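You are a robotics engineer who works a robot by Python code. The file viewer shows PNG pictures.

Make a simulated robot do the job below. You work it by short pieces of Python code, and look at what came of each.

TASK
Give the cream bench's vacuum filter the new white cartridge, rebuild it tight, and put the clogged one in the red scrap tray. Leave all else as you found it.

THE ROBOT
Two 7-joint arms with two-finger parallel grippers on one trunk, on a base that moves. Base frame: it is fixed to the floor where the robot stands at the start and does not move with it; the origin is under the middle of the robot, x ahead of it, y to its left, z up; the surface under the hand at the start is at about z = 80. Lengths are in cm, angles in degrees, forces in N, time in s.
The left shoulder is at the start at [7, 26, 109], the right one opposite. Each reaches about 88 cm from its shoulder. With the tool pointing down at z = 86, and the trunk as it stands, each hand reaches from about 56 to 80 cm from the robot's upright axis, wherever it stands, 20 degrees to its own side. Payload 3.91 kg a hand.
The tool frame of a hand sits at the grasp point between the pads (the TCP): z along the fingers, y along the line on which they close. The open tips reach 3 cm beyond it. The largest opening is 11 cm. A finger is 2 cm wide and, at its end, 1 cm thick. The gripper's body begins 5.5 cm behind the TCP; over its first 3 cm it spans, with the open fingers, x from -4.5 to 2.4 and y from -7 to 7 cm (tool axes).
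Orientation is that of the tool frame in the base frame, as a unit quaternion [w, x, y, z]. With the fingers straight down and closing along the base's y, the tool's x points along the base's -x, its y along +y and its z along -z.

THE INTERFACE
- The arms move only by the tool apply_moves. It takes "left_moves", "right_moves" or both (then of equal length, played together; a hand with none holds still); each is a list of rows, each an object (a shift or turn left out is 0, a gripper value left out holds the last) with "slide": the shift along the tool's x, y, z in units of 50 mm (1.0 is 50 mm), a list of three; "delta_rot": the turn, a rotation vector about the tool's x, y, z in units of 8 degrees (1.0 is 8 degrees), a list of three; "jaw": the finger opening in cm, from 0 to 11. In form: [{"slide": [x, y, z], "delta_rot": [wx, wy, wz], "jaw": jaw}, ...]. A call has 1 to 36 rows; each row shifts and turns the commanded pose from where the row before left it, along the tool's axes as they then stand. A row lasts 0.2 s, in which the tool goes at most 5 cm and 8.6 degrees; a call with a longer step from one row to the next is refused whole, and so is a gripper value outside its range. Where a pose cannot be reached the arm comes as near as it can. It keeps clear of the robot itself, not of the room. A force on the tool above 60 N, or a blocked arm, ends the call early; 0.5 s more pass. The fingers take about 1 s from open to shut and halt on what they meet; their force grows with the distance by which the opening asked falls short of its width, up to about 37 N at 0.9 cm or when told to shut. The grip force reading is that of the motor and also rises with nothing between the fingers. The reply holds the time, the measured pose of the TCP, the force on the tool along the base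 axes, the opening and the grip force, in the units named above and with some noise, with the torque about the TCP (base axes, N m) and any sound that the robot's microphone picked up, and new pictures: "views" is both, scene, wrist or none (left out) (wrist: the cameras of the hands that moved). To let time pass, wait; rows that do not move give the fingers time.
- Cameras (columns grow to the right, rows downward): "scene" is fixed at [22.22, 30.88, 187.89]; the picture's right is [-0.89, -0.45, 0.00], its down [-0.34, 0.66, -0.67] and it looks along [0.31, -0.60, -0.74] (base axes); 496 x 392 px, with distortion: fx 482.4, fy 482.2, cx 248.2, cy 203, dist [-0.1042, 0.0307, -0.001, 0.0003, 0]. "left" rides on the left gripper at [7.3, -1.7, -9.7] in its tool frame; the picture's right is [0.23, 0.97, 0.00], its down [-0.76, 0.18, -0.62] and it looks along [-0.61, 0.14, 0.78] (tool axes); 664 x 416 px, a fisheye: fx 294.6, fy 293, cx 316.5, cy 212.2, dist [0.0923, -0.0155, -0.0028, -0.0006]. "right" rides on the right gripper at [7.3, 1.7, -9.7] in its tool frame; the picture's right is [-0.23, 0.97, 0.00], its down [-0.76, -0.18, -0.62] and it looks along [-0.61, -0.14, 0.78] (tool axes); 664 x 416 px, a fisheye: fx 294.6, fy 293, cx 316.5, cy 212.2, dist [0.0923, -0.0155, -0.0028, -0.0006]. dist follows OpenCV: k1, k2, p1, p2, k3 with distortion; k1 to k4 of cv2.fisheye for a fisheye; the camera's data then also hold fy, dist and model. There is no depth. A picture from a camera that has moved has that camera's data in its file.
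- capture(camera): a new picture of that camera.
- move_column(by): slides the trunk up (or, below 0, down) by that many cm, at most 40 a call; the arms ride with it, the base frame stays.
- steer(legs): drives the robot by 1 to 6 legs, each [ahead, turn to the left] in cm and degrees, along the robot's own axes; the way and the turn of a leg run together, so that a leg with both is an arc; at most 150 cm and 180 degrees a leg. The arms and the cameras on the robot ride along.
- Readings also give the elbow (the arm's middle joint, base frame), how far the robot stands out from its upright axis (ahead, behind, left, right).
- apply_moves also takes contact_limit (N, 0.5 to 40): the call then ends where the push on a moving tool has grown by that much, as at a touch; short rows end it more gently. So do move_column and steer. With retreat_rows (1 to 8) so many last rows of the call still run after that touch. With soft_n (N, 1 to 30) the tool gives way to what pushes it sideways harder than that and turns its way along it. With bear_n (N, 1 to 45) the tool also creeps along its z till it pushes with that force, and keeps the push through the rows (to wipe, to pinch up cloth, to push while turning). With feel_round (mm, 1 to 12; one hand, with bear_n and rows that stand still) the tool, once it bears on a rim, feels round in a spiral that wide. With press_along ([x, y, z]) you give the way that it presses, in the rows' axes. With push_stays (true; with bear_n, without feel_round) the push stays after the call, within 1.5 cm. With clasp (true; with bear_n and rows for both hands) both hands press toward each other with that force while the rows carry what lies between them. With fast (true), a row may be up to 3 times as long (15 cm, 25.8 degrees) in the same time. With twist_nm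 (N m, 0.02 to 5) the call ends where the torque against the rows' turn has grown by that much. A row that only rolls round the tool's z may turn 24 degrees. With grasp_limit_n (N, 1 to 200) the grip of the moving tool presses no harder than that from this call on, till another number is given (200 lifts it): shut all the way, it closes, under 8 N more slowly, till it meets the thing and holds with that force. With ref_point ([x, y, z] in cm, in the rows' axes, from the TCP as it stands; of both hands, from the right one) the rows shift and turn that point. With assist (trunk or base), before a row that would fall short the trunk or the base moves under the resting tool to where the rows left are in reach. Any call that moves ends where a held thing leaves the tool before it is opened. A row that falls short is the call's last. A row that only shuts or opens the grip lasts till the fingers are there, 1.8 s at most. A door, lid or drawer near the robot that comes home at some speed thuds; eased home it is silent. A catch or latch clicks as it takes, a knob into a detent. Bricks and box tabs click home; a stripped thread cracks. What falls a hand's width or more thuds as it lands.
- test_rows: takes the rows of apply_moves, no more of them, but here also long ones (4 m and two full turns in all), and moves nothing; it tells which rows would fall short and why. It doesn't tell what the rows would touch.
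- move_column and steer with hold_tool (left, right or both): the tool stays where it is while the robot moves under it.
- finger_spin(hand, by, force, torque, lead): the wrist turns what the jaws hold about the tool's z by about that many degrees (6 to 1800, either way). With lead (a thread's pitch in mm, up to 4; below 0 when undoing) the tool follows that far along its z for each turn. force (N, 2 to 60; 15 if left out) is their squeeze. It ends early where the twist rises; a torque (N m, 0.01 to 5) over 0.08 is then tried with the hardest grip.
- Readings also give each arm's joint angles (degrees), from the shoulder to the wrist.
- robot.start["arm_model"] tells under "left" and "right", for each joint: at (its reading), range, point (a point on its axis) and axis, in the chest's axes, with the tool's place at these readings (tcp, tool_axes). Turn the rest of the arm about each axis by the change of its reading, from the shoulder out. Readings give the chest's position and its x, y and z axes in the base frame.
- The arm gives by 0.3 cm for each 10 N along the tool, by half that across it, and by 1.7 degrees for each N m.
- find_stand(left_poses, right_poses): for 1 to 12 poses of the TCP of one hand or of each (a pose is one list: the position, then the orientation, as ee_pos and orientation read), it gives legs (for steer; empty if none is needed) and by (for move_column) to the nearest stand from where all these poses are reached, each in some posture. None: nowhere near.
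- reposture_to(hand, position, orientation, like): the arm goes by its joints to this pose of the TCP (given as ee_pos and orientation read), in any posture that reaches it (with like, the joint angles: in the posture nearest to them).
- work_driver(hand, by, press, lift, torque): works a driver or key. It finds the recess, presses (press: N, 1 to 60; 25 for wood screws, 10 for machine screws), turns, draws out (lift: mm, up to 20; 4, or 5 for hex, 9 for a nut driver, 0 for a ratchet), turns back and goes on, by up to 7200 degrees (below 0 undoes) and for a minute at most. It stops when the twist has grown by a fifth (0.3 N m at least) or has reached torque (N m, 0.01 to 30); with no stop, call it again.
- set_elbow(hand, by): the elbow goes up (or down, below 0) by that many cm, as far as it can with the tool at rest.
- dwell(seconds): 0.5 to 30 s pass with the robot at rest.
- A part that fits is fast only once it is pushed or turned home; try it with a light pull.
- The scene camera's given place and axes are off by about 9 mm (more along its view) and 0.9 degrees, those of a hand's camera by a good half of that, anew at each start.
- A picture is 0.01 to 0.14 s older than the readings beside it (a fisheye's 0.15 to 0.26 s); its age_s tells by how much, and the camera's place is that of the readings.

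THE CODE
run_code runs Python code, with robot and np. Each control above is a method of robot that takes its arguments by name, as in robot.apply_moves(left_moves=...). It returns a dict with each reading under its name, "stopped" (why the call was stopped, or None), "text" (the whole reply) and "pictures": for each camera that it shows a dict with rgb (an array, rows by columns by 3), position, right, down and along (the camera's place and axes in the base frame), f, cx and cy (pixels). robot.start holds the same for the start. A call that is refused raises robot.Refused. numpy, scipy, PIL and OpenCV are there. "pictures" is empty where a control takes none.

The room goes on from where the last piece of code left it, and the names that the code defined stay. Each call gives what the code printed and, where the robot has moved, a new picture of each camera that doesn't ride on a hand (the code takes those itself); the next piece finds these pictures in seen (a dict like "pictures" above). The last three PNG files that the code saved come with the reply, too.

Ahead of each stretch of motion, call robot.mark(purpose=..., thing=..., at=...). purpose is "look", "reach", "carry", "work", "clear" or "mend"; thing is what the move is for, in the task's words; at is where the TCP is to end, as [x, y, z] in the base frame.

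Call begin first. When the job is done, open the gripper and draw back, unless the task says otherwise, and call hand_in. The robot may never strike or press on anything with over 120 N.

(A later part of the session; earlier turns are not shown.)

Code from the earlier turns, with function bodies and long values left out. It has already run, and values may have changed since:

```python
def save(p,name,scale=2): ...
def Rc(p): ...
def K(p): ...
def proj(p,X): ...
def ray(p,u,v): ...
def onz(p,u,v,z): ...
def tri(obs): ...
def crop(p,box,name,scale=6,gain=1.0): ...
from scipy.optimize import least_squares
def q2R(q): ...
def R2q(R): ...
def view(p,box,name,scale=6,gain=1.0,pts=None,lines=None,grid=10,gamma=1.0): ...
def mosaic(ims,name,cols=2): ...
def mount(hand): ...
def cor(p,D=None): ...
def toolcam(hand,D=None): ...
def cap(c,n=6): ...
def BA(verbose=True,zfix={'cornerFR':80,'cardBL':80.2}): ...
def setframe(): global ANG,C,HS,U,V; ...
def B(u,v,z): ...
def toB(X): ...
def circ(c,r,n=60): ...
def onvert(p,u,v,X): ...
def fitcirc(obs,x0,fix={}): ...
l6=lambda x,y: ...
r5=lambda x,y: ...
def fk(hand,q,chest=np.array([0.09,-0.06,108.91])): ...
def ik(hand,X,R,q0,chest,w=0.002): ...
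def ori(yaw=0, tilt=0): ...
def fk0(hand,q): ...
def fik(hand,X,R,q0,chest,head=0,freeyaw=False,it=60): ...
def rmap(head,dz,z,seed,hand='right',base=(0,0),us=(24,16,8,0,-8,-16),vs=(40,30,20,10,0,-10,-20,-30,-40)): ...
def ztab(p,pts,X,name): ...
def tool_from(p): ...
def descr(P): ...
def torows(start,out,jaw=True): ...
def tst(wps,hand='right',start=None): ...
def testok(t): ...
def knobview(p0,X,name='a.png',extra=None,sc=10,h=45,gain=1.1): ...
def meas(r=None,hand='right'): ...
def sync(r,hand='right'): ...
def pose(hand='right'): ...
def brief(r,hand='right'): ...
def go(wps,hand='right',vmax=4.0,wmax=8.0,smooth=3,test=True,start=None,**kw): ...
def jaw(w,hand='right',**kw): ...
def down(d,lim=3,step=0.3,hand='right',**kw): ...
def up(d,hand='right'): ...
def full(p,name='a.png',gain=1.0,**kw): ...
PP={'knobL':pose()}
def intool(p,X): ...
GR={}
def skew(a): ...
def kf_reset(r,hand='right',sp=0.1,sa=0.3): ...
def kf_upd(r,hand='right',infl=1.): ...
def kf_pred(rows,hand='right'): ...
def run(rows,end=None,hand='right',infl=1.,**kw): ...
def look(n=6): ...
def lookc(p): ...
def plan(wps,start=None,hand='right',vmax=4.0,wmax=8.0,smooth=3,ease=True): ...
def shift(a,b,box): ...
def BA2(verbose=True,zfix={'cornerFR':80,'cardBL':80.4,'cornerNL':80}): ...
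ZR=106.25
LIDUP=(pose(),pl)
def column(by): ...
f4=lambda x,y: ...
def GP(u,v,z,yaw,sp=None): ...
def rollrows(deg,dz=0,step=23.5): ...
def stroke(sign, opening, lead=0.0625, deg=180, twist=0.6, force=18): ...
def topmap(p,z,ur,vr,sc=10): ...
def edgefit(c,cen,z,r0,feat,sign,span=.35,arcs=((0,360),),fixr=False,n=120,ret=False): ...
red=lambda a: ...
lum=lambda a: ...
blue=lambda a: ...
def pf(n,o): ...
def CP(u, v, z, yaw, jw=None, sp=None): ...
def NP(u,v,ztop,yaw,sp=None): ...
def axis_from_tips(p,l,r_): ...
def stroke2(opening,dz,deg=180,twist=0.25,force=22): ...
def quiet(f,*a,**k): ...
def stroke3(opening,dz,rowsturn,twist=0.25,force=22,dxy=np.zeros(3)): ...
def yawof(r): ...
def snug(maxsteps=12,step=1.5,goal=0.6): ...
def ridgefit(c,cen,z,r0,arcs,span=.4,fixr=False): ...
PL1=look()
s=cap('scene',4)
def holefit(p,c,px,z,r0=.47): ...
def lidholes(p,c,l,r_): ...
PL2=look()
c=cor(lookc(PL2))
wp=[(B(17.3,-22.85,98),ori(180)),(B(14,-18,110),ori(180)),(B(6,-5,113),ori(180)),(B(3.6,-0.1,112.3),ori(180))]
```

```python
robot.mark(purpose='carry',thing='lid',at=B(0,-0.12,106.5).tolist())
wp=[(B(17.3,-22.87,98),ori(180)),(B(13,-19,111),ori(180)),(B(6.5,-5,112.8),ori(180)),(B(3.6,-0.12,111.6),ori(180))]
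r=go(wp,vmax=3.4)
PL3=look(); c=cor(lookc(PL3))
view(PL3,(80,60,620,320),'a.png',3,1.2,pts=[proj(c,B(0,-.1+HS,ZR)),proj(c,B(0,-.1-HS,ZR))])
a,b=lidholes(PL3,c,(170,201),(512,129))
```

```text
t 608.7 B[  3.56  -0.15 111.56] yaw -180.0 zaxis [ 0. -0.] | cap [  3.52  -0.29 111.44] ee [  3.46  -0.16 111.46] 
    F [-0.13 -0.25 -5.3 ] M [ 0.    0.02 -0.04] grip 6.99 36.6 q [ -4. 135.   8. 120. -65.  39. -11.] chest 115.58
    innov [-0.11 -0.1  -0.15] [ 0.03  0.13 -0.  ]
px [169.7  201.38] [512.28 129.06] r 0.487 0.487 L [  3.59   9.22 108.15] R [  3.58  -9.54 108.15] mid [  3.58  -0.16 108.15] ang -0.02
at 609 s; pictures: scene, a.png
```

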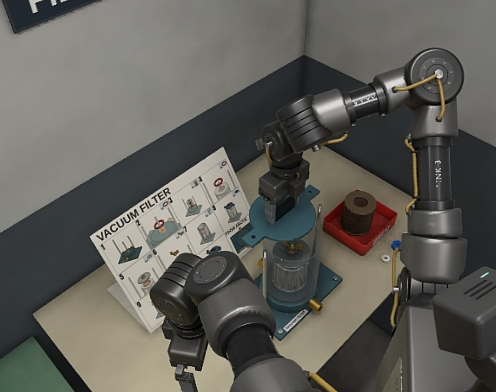

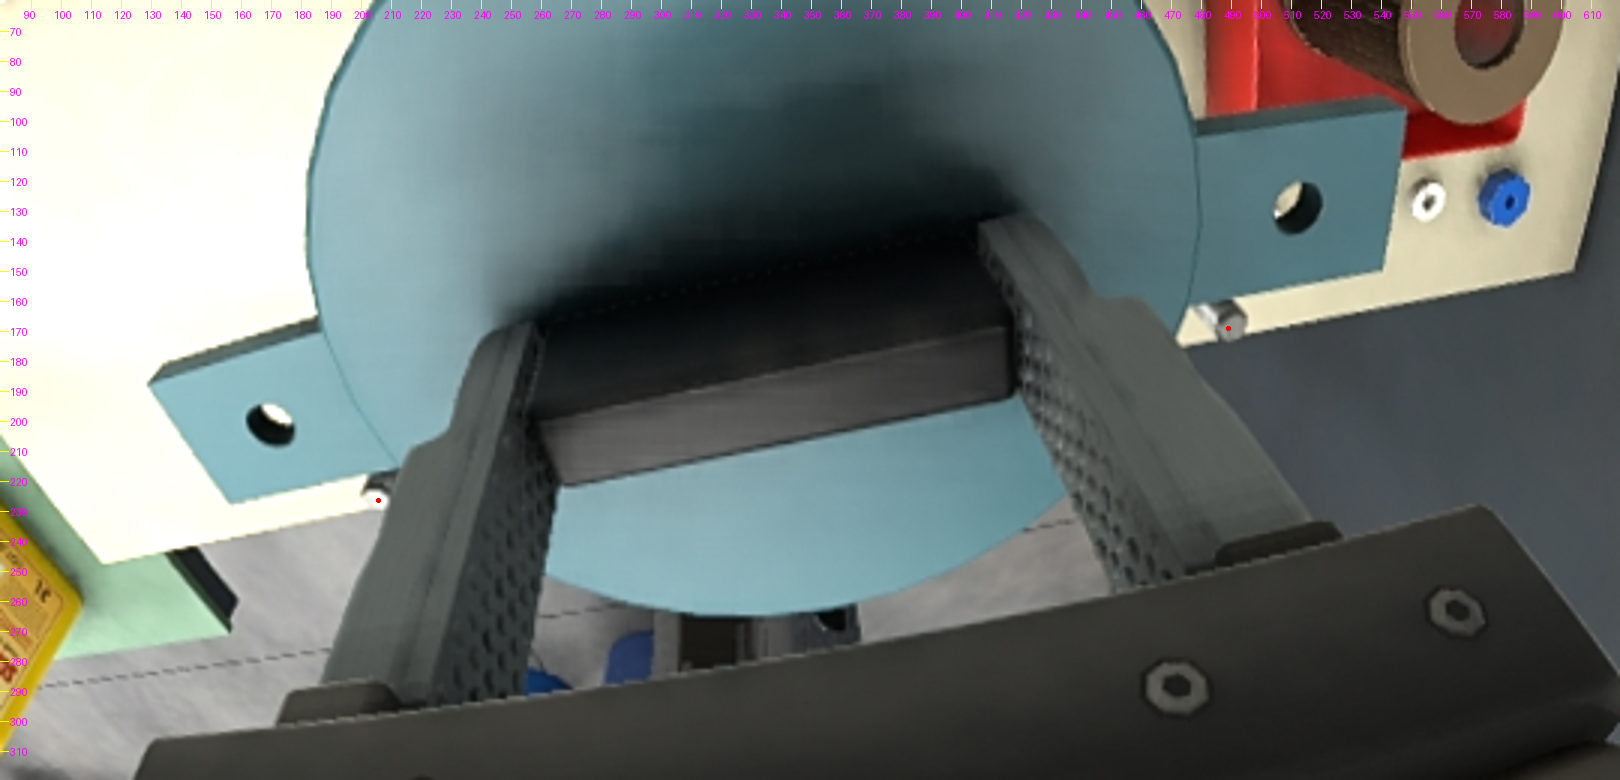

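```python
mosaic([view(PL3,(190,210,220,240),None,24,1.0,grid=5),view(PL3,(475,153,505,183),None,24,1.2,grid=5)],'a.png',2)
```

```text
at 609 s; pictures: a.png
```

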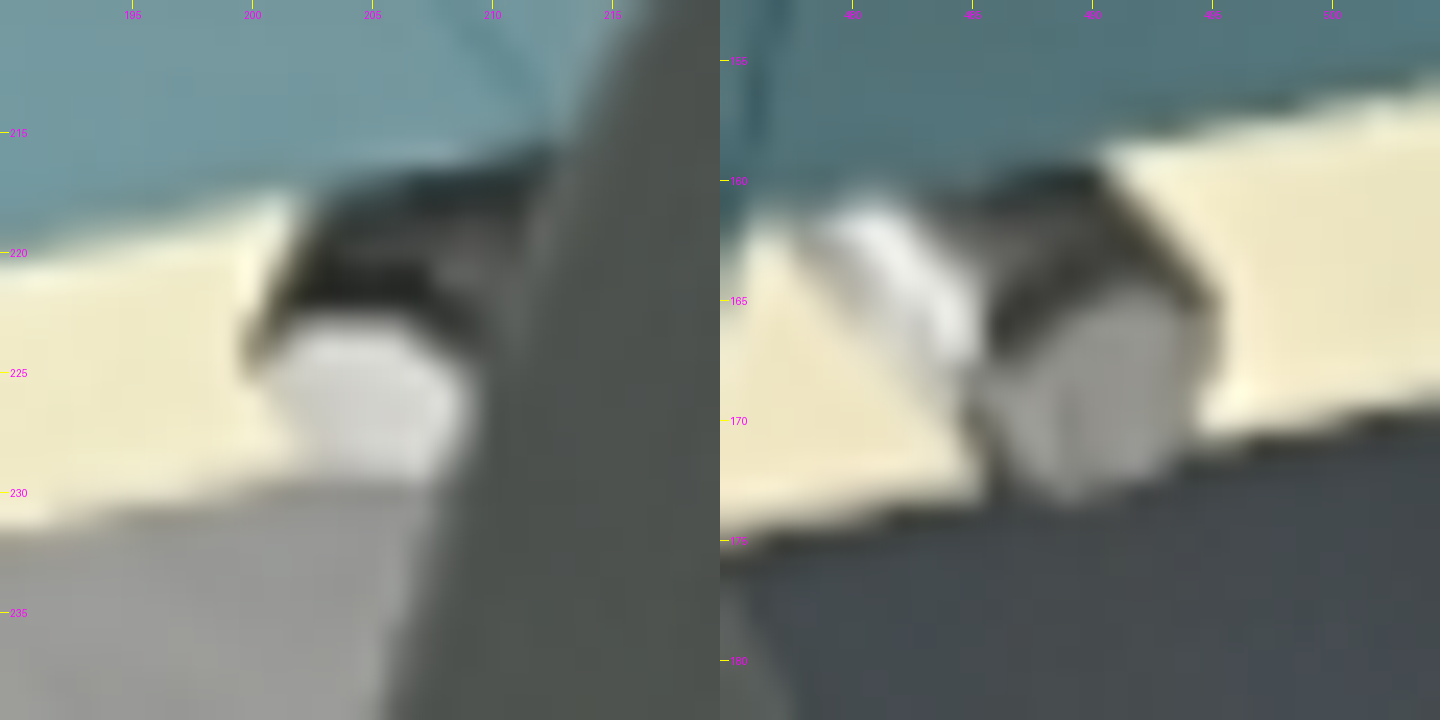

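```python
m,ang=axis_from_tips(PL3,(204.8,226.2),(490.2,168.8))
print(toB(m),ang)
print(toB(onz(c,204.8,226.2,m[2])),toB(onz(c,490.2,168.8,m[2])))
mid=(a+b)/2; d=m-mid; print(toB(pose()[0]+d),d[2])
# reference, lid in place: rod tips vs holes
g=GR['lid'][1]
view(g,(130,180,200,250),'a.png',12,1.0,grid=5); view(g,(495,110,565,180),'b.png',12,1.2,grid=5)
```

```text
[  0.1   -0.12 106.37] -0.014925871514009996
[  0.1    9.26 106.37] [  0.09  -9.5  106.37]
[  0.07  -0.11 109.78] -1.7771741065812137
at 609 s; pictures: a.png, b.png
```

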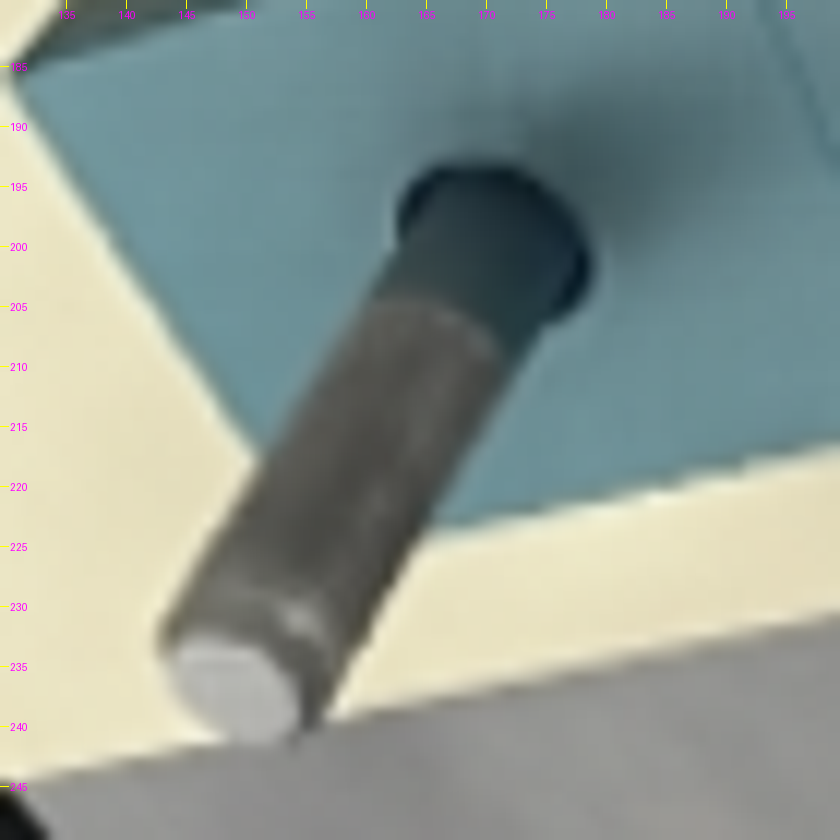

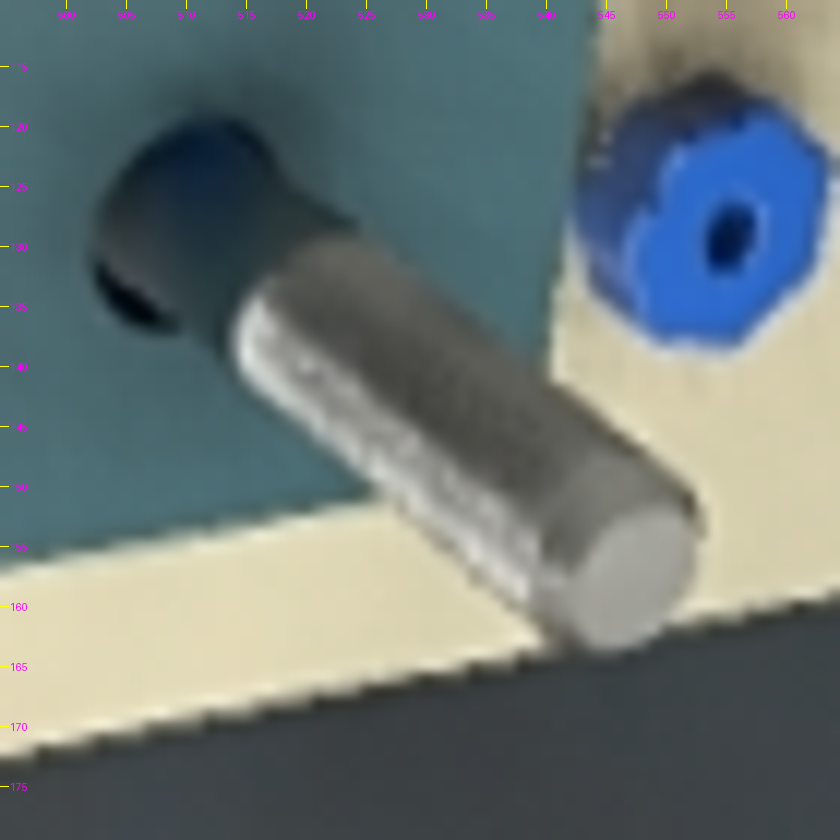

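```python
T=pose()[0]+d; T[2]=110.85
r=go([(T+[0,0,.3],ori(180)),(T,ori(180))],vmax=1.3,smooth=1)
r=down(1.4,4,0.2)
PL4=look(); c=cor(lookc(PL4))
mosaic([view(PL4,(140,175,200,235),None,12,1.0,grid=5),view(PL4,(485,100,545,160),None,12,1.2,grid=5)],'a.png',2)
```

```text
t 609.7 B[  0.08  -0.11 110.84] yaw -180.0 zaxis [-0. -0.] | cap [ -0.    -0.16 110.85] ee [  0.19  -0.1  110.79] 
    F [-0.6  -0.41 -6.7 ] M [ 0.02 -0.   -0.02] grip 6.99 36.5 q [  0. 133.   9. 128. -65.  38.  -5.] chest 115.58
    innov [ 0.02 -0.02 -0.03] [-0.    0.01  0.  ]
t 611.5 B[  0.06  -0.11 109.44] yaw -180.0 zaxis [-0. -0.] | cap [  0.04  -0.02 109.38] ee [ -0.04  -0.15 109.48] 
    F [-0.22 -0.29 -6.3 ] M [ 0.    0.   -0.03] grip 6.99 37.6 q [ -1. 132.   9. 130. -64.  35.  -4.] chest 115.58
    innov [-0.08  0.03 -0.01] [ 0.    0.12 -0.01]
at 612 s; pictures: scene, a.png
```

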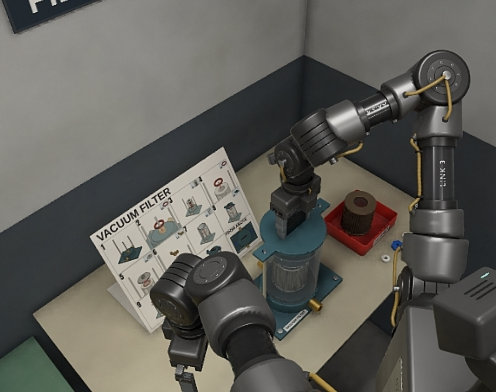

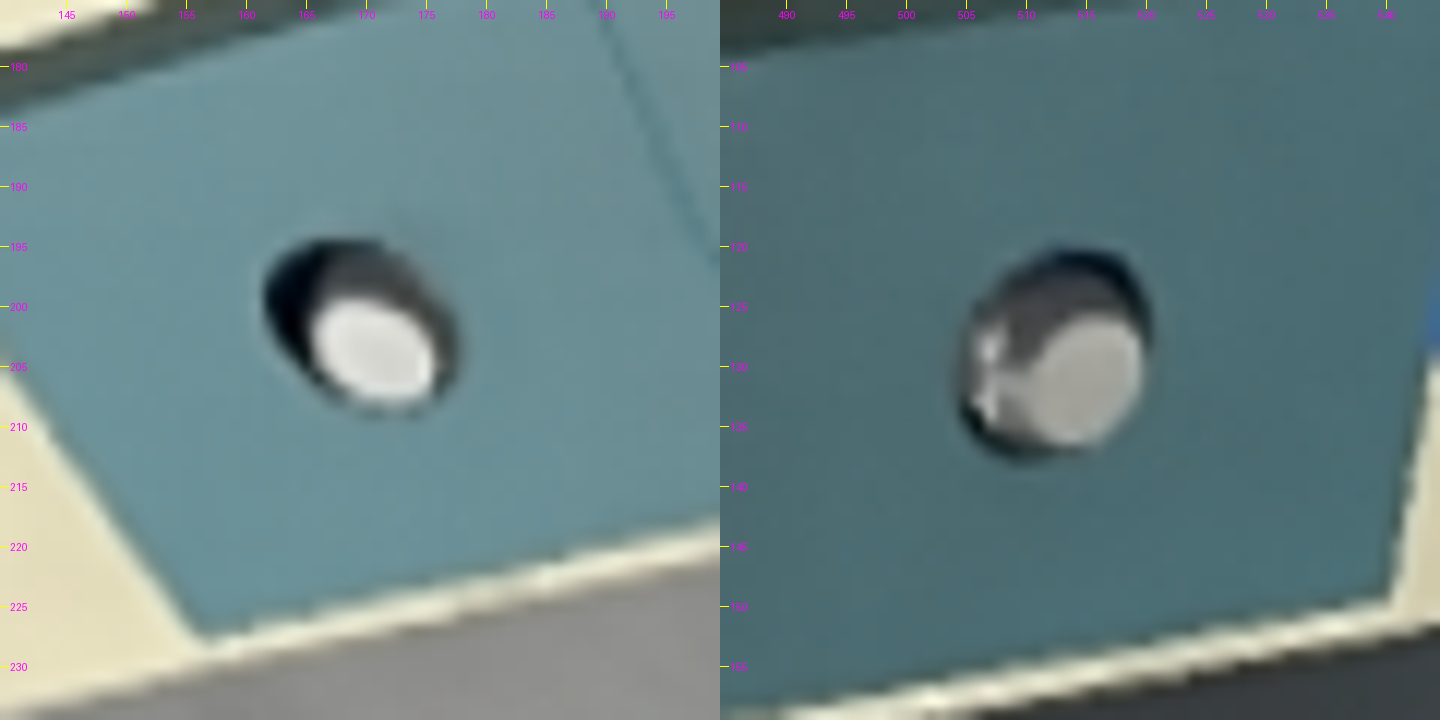

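```python
X,R=pose()
r=run([{'slide':(R.T@(-0.06*V+np.array([0,0,-.4]))/5).tolist()}]+[{'slide':[0,0,.4/5]}]*4+[{'slide':[0,0,.2/5]}]*7,contact_limit=8)
PL5=look(); c=cor(lookc(PL5))
mosaic([view(PL5,(100,0,600,300),None,2,1.3),view(GR['lid'][1],(100,0,600,300),None,2,1.3)],'a.png',1)
mosaic([view(PL5,(130,180,200,250),None,10,1.0,grid=5),view(PL5,(495,110,565,180),None,10,1.2,grid=5)],'b.png',2)
```

```text
t 613.1 B[  0.04  -0.16 108.2 ] yaw -180.0 zaxis [-0. -0.] | cap [  0.01  -0.09 108.2 ] ee [ -0.    -0.23 108.21] 
    F [ 0.03 -0.41 -4.7 ] M [-0.19  0.02  0.02] grip 6.99 36.9 q [ -2. 131.   8. 130. -64.  33.  -3.] chest 115.58
   >> stopped in row 5 (right hand): the force on the tool changed by as much as was asked; the commanded pose now lies on the row's line, as far along as the tool got ["stopped in row 5 (right hand): the force on the tool changed by as much as was asked; the commanded pose now lies on the row's line, as far along as the tool got"]
    innov [-0.05  0.01  0.76] [-0.02  0.14  0.02]
at 613 s; pictures: scene, a.png, b.png
```

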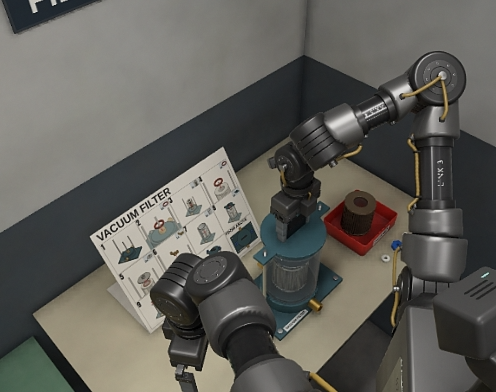

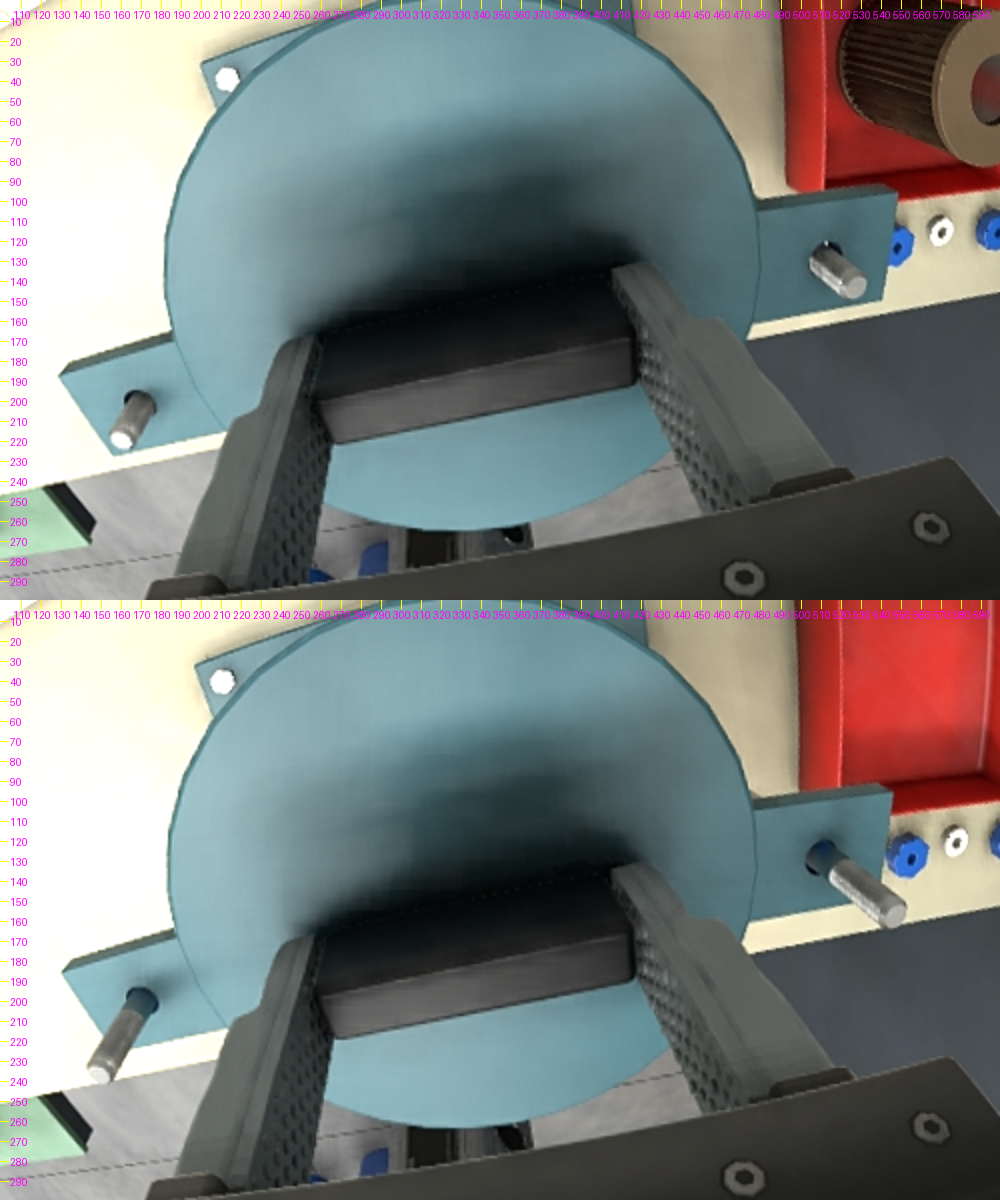

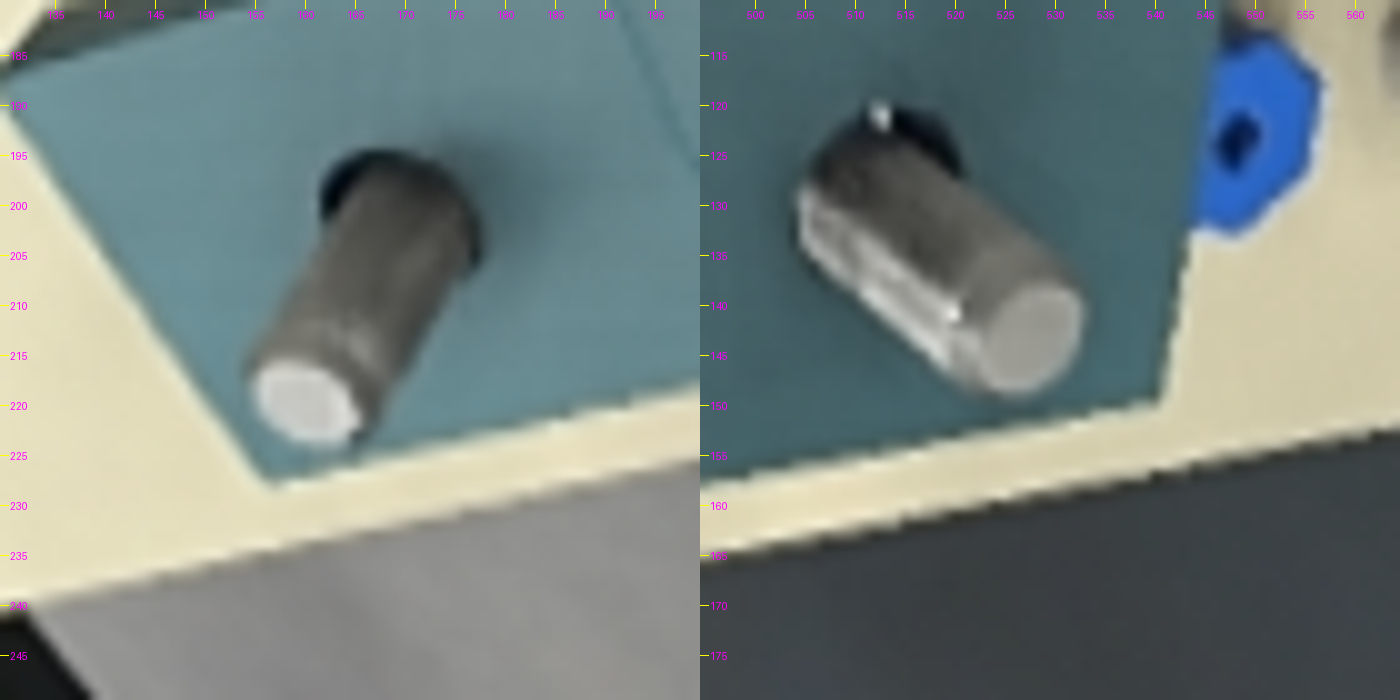

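```python
X,R=pose()
r=run([{'slide':(R.T@(-0.07*U+0.01*V)/5).tolist()}]+[{'slide':[0,0,.2/5]}]*11,contact_limit=9,soft_n=2)
PL6=look(); c=cor(lookc(PL6))
mosaic([view(PL6,(100,0,600,300),None,2,1.3),view(GR['lid'][1],(100,0,600,300),None,2,1.3)],'a.png',1)
mosaic([view(PL6,(130,180,200,250),None,10,1.0,grid=5),view(PL6,(495,110,565,180),None,10,1.2,grid=5)],'b.png',2)
```

```text
t 616.0 B[  0.12  -0.13 106.58] yaw -180.0 zaxis [-0. -0.] | cap [  0.21   0.02 106.55] ee [  0.02  -0.27 106.61] 
    F [-0.06  0.19 -4.9 ] M [ 0.17 -0.01 -0.11] grip 6.99 37.1 q [ -3. 130.   8. 132. -63.  30.  -2.] chest 115.57
   >> stopped in row 12 (right hand): the force on the tool changed by as much as was asked; the commanded pose now lies on the row's line, as far along as the tool got ["stopped in row 12 (right hand): the force on the tool changed by as much as was asked; the commanded pose now lies on the row's line, as far along as the tool got"]
    innov [0.15 0.03 0.58] [ 0.14  0.01 -0.07]
at 616 s; pictures: scene, a.png, b.png
```

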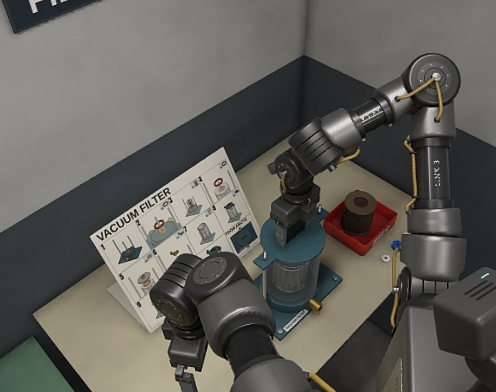

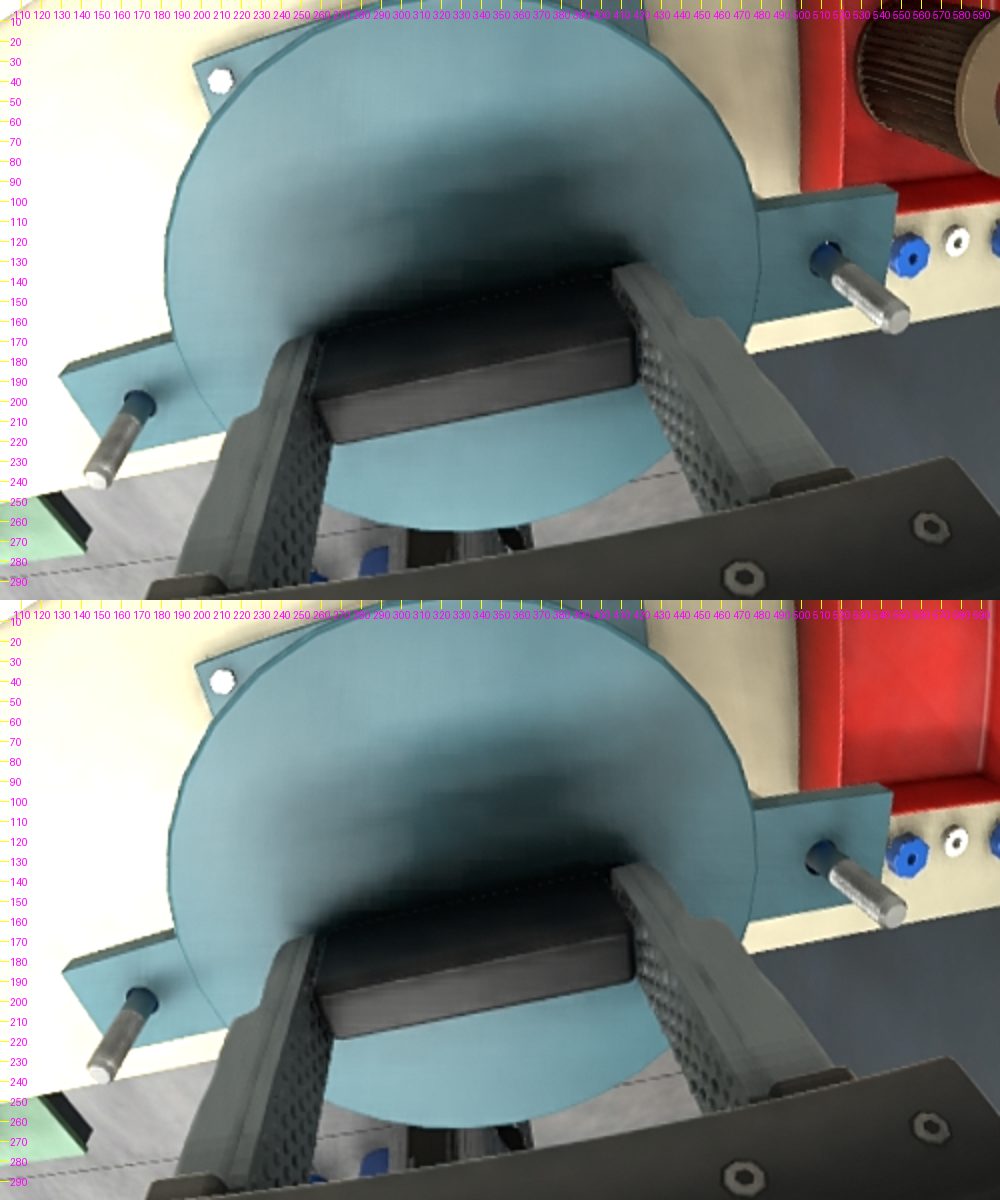

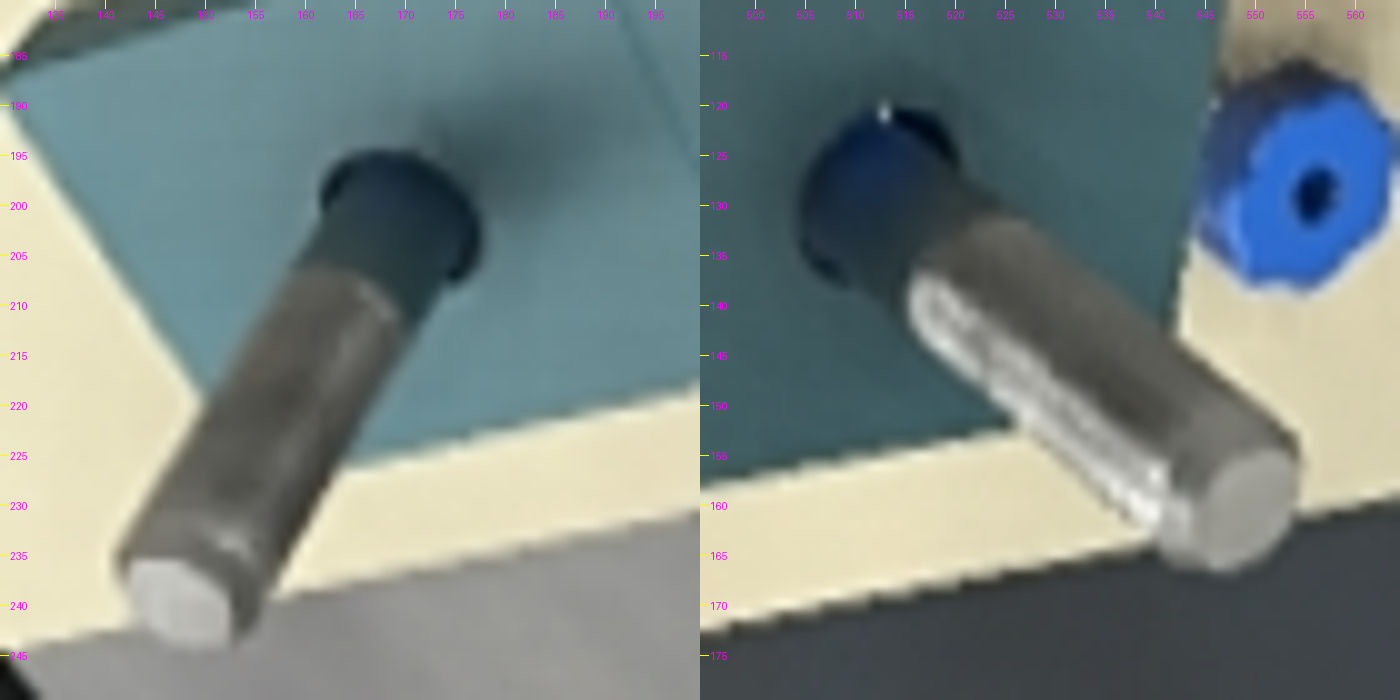

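```python
r=run([{'slide':[0,0,0.1/5]}]*3)
PL7=look()
robot.mark(purpose='clear',thing='lid',at=B(0.05,-0.13,111).tolist())
r=jaw(8.4)
PL8=look(); c=cor(lookc(PL8))
m,ang=axis_from_tips(PL8,(147.5,239.7),(548.5,160.5))
mosaic([view(PL8,(130,180,200,250),None,10,1.0,grid=5),view(PL8,(495,110,565,180),None,10,1.2,grid=5)],'b.png',2)
print({k:toB(v[0]) if isinstance(v,tuple) else v for k,v in PP.items()})
wp=[(B(0.05,-.13,111),ori(180)),(B(-7,-12,111),ori(180)),(B(-13.15,-26.5,97),ori(180)),(B(-13.15,-26.5,83),ori(180)),(B(-13.3,-43.1,83),ori(180))]
t=tst(wp)
```

```text
t 616.8 B[  0.05  -0.09 106.5 ] yaw -180.0 zaxis [-0.  0.] | cap [ -0.09  -0.04 106.69] ee [  0.08  -0.05 106.73] 
    F [ 0.54 -0.34  1.9 ] M [ 0.51  0.05 -0.07] grip 6.99 36.7 q [ -4. 130.   8. 132. -63.  30.  -2.] chest 115.47
    innov [-0.13  0.08  0.43] [ 0.08 -0.09  0.01]
t 618.5 B[  0.04  -0.08 106.55] yaw -180.0 zaxis [-0.  0.] | cap [  0.02  -0.01 106.6 ] ee [  0.04  -0.12 106.67] 
    F [-0.39 -0.01 -1.61] M [-0.02 -0.01 -0.01] grip 8.39 0.1 q [ -4. 130.   8. 132. -63.  30.  -2.] chest 115.47
    innov [-0.02  0.02  0.13] [ 0.17  0.01 -0.02]
{'knobL': array([-12.8 , -43.22,  83.01]), 'washL': array([-12.77, -37.43,  83.08]), 'knobR': array([-12.91, -32.07,  83.17]), 'washR': array([-12.8 , -26.57,  82.96]), 'lid': array([ 17.35, -22.94,  84.89]), 'glass': array([ 15.  , -38.11,  97.21]), 'wing': array([ 11.99, -14.97,  84.51]), 'cap': array([ -3.52, -45.27,  84.68]), 'ring': array([ -3.54, -45.25,  84.61])}
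{'stopped': None, 'text': 'every row is in reach', 'every row is in reach': ''}
at 618 s; pictures: scene, b.png
```

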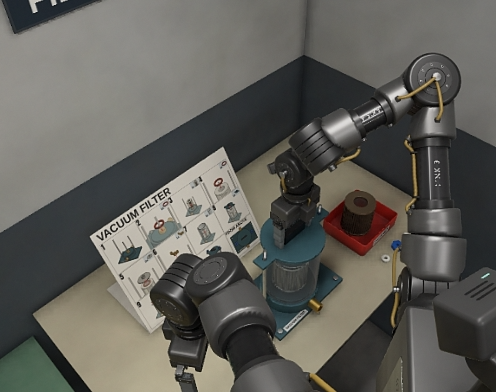

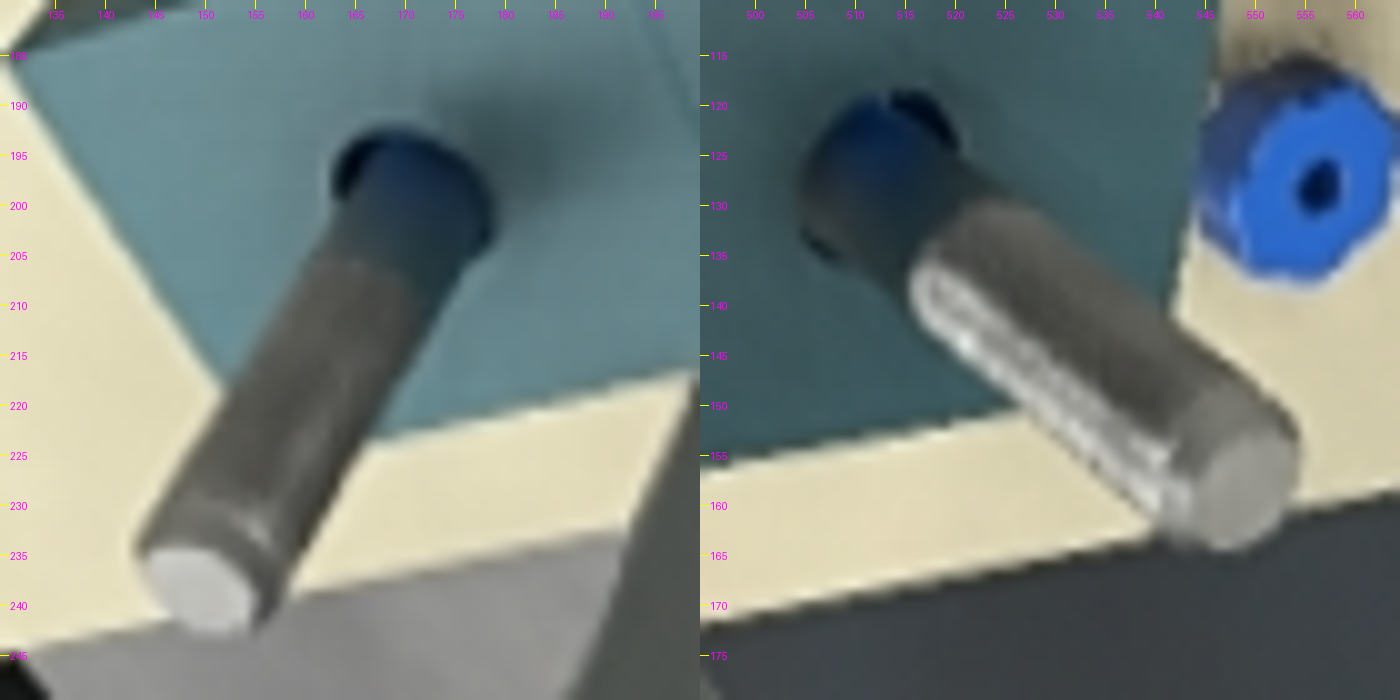

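```python
robot.mark(purpose='reach',thing='washer',at=B(-13.15,-26.5,83.1).tolist())
wp=[(B(0.04,-.1,111.5),ori(180),8.4),(B(-8,-11,111),ori(180),5.5),(B(-13.15,-26.5,97),ori(180),3.7),(B(-13.15,-26.5,87.5),ori(180),3.7)]
r=go(wp,vmax=3.8)
PW1=look(); c=cor(lookc(PW1))
pts=[proj(c,B(-13.15,-26.5,80.95)),proj(c,B(-13.3,-32,81.75)),proj(c,B(-13.2,-37.4,80.95)),proj(c,B(-13.3,-43.1,81.75))]
view(PW1,(260,40,560,220),'a.png',5,1.1,pts=pts)
cen,r_,res,n=edgefit(c,B(-13.15,-26.5,0),80.95,.47,lambda a:a.mean(2),1,span=.3)
print(toB(cen),r_,res)
```

```text
t 622.0 B[-13.19 -26.46  87.38] yaw 180.0 zaxis [0. 0.] | cap [-13.26 -26.4   87.14] ee [-13.26 -26.49  87.3 ] 
    F [-0.63  0.31  0.5 ] M [-0.03  0.01 -0.01] grip 3.67 0.0 q [ 65. 130. -93. 130. -63.  -2. -56.] chest 115.48
    innov [-0.11  0.05 -0.28] [0.24 0.01 0.06]
[-12.73 -26.55  80.95] 0.5001467764848709 0.01580253014310845
at 622 s; pictures: scene, a.png
```

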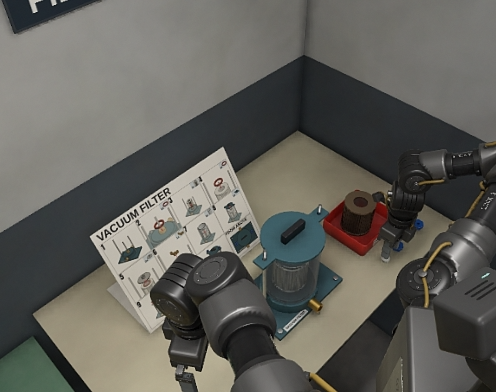

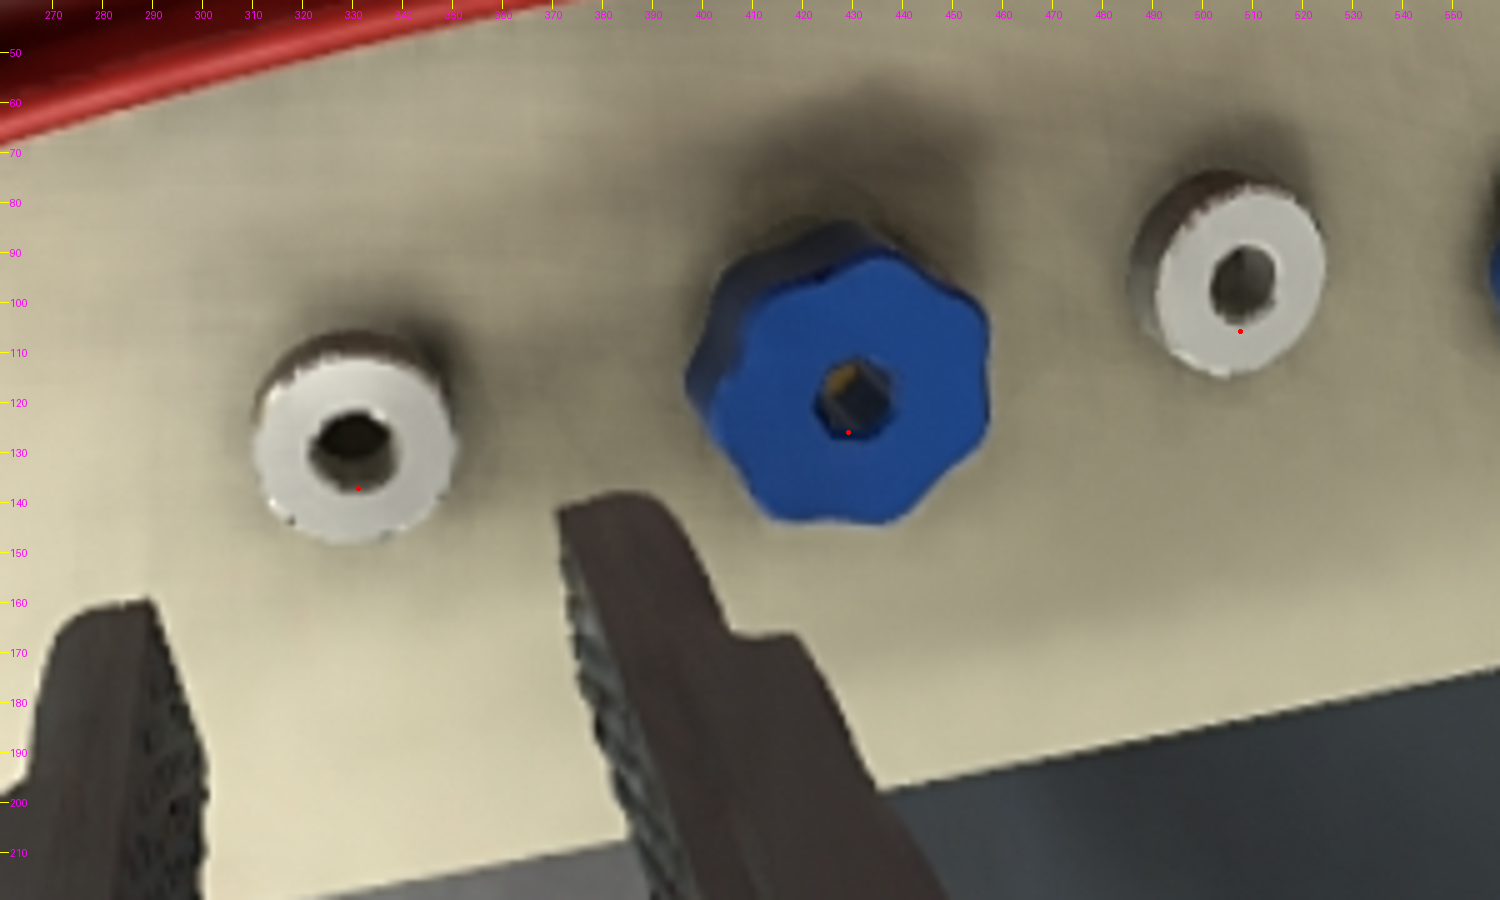

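```python
r=go([(B(-12.75,-26.55,85.3),ori(180)),(B(-12.75,-26.55,83.6),ori(180))],vmax=1.3)
PW2=look(); c=cor(lookc(PW2))
cen,r_,res,n=edgefit(c,B(-12.75,-26.55,0),80.95,.5,lambda a:a.mean(2),1,span=.25)
print(toB(cen),r_,res,proj(c,cen))
cen2,r2,res,n=edgefit(c,B(-12.75,-26.55,0),80.95,1.2,lambda a:a[...,2],-1,span=.2,arcs=((90,270),))
print(toB(cen2),r2,res)
view(PW2,(260,100,440,240),'a.png',6,1.1,pts=[proj(c,cen)])
```

```text
t 623.5 B[-12.71 -26.61  83.52] yaw -180.0 zaxis [0. 0.] | cap [-12.61 -26.64  83.29] ee [-12.67 -26.89  83.37] 
    F [-0.69 -0.45  1.  ] M [0.01 0.01 0.  ] grip 3.67 0.1 q [  68.  126. -102.  126.  -58.   -6.  -59.] chest 115.48
    innov [ 0.11 -0.21 -0.27] [ 0.19  0.07 -0.01]
[-12.78 -26.43  80.95] 0.4986136991450321 0.01322276813478998 [331.3  173.95]
[-12.81 -26.44  80.95] 1.1054489397722091 0.0170106142123434
at 624 s; pictures: scene, a.png
```

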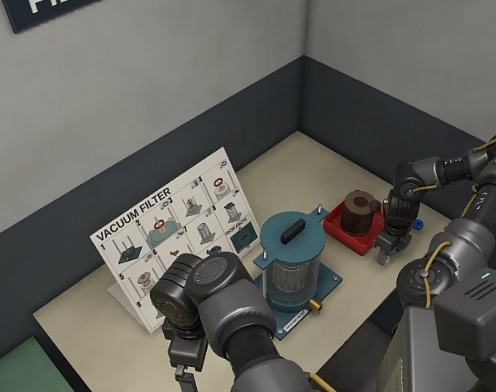

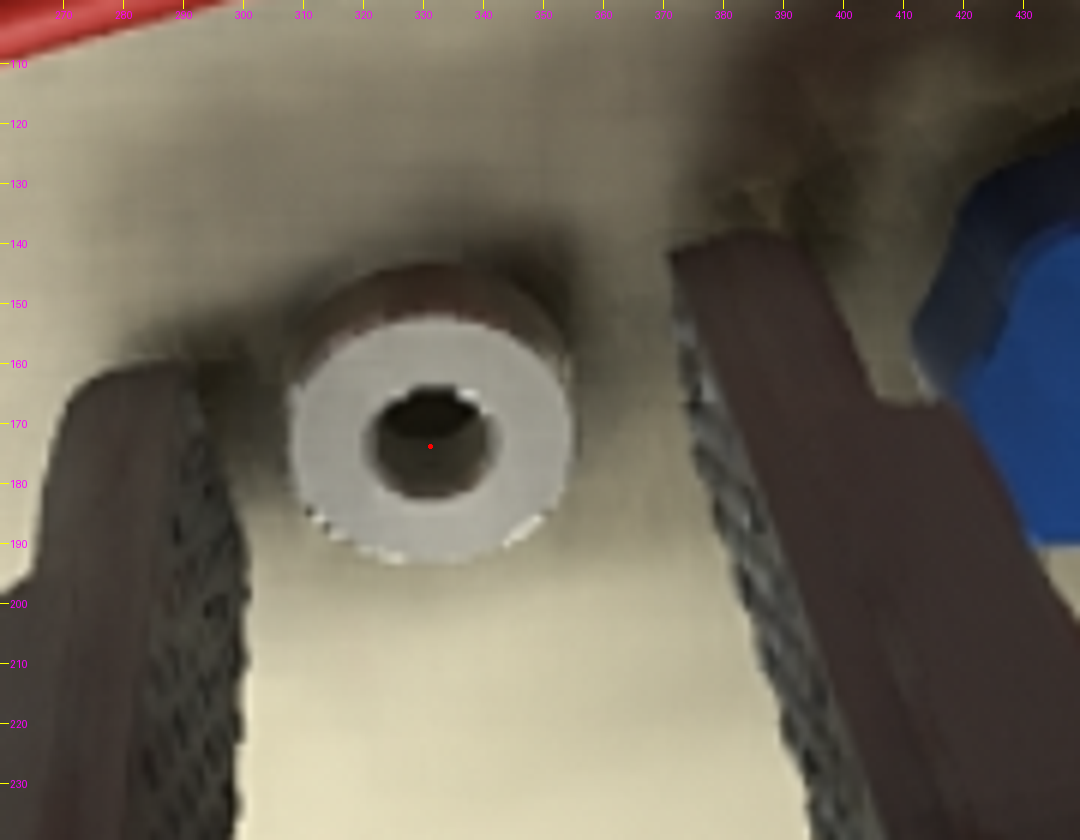

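```python
X,R=pose()
r=run([{'slide':(R.T@(0.17*V-0.03*U+np.array([0,0,-.2]))/5).tolist()}])
r=jaw(0,grasp_limit_n=15)
PW3=look(); c=cor(lookc(PW3))
def held(p,z_below,r0=.5,px=(334.5,176)):
    c=cor(lookc(p)); z=pose()[0][2]-z_below
    cen,r_,res,n=edgefit(c,onz(c,*px,z),z,r0,lambda a:a.mean(2),1,span=.25)
    print('hole px',proj(c,cen),'rel',toB(cen)-toB(pose()[0]),'r',r_,res); return cen
cen=held(PW3,2.25)
view(PW3,(260,100,440,240),'a.png',6,1.1,pts=[proj(c,cen)])
```

```text
t 624.2 B[-12.72 -26.46  83.26] yaw -179.9 zaxis [0. 0.] | cap [-12.75 -26.47  83.  ] ee [-12.59 -26.61  83.2 ] 
    F [0.13 0.25 0.  ] M [0.01 0.03 0.  ] grip 3.67 0.2 q [  68.  126. -102.  127.  -58.   -7.  -58.] chest 115.48
    innov [ 0.07 -0.1  -0.22] [0.18 0.06 0.11]
t 625.8 B[-12.7  -26.49  83.23] yaw -179.9 zaxis [0. 0.] | cap [-12.72 -26.54  83.1 ] ee [-12.58 -26.62  83.17] 
    F [0.18 0.15 0.13] M [ 0.02 -0.    0.01] grip 2.33 14.0 q [  68.  126. -102.  127.  -58.   -7.  -58.] chest 115.48
    innov [ 0.06 -0.12 -0.13] [0.1  0.06 0.08]
hole px [335.05 177.12] rel [-0.09  0.02 -2.25] r 0.5094801573775917 0.012892776529319444
at 626 s; pictures: scene, a.png
```

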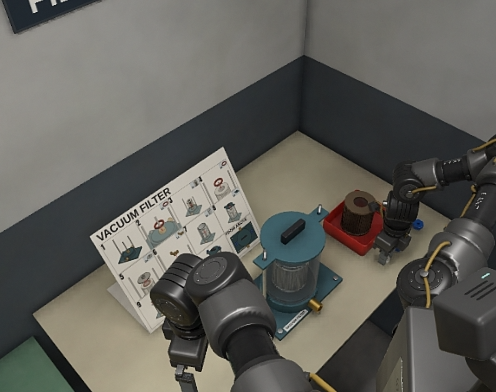

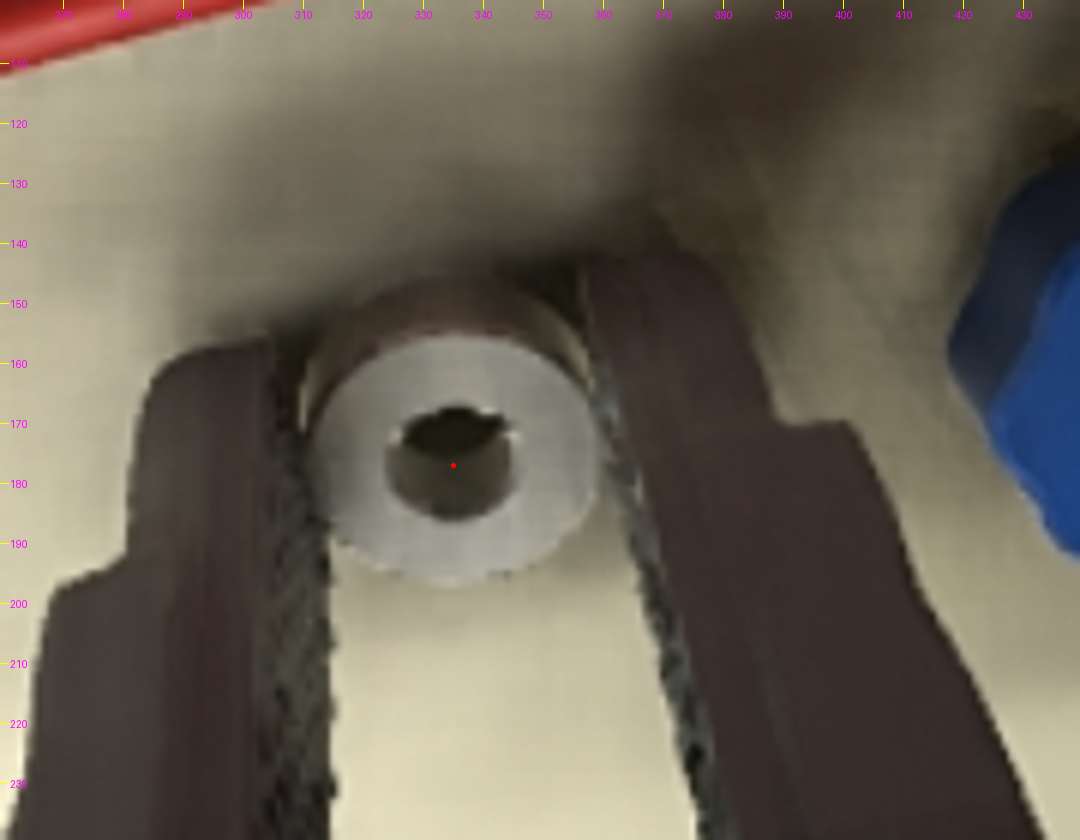

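```python
robot.mark(purpose='carry',thing='washer',at=B(0.05,-9.5,106.2).tolist())
wp=[(B(-12.7,-26.5,97),ori(180)),(B(-6,-17,111.5),ori(180)),(B(-0.5,-10.2,113),ori(180)),(B(0.06,-9.5,112.2),ori(180))]
r=go(wp,vmax=3.8)
PW4=look(); c=cor(lookc(PW4))
cen=held(PW4,2.15)
view(PW4,(100,60,440,240),'a.png',4,1.0,pts=[proj(c,cen),proj(c,B(0.05,-9.5,106.33)),proj(c,B(0.05,9.26,106.33))])
u_,v_=proj(c,B(0.05,-9.5,106.33)); u2,v2=proj(c,B(0.05,9.26,106.33))
mosaic([view(PW4,(u2-20,v2-20,u2+20,v2+20),None,18,1.0,grid=5),view(PW4,(u_-20,v_-20,u_+20,v_+20),None,18,1.0,grid=5)],'b.png',2)
```

```text
t 629.0 B[  0.08  -9.46 112.17] yaw -180.0 zaxis [-0. -0.] | cap [  0.09  -9.39 112.13] ee [  0.15  -9.35 112.11] 
    F [-0.38 -0.44 -0.5 ] M [-0.02  0.02  0.  ] grip 2.33 14.0 q [ 15. 135. -11. 124. -69.  39. -25.] chest 115.48
    innov [ 0.06  0.13 -0.08] [ 0.07 -0.03  0.11]
hole px [334.34 177.13] rel [-0.02  0.05 -2.15] r 0.4892647627507119 0.021089209396801756
at 629 s; pictures: scene, a.png, b.png
```

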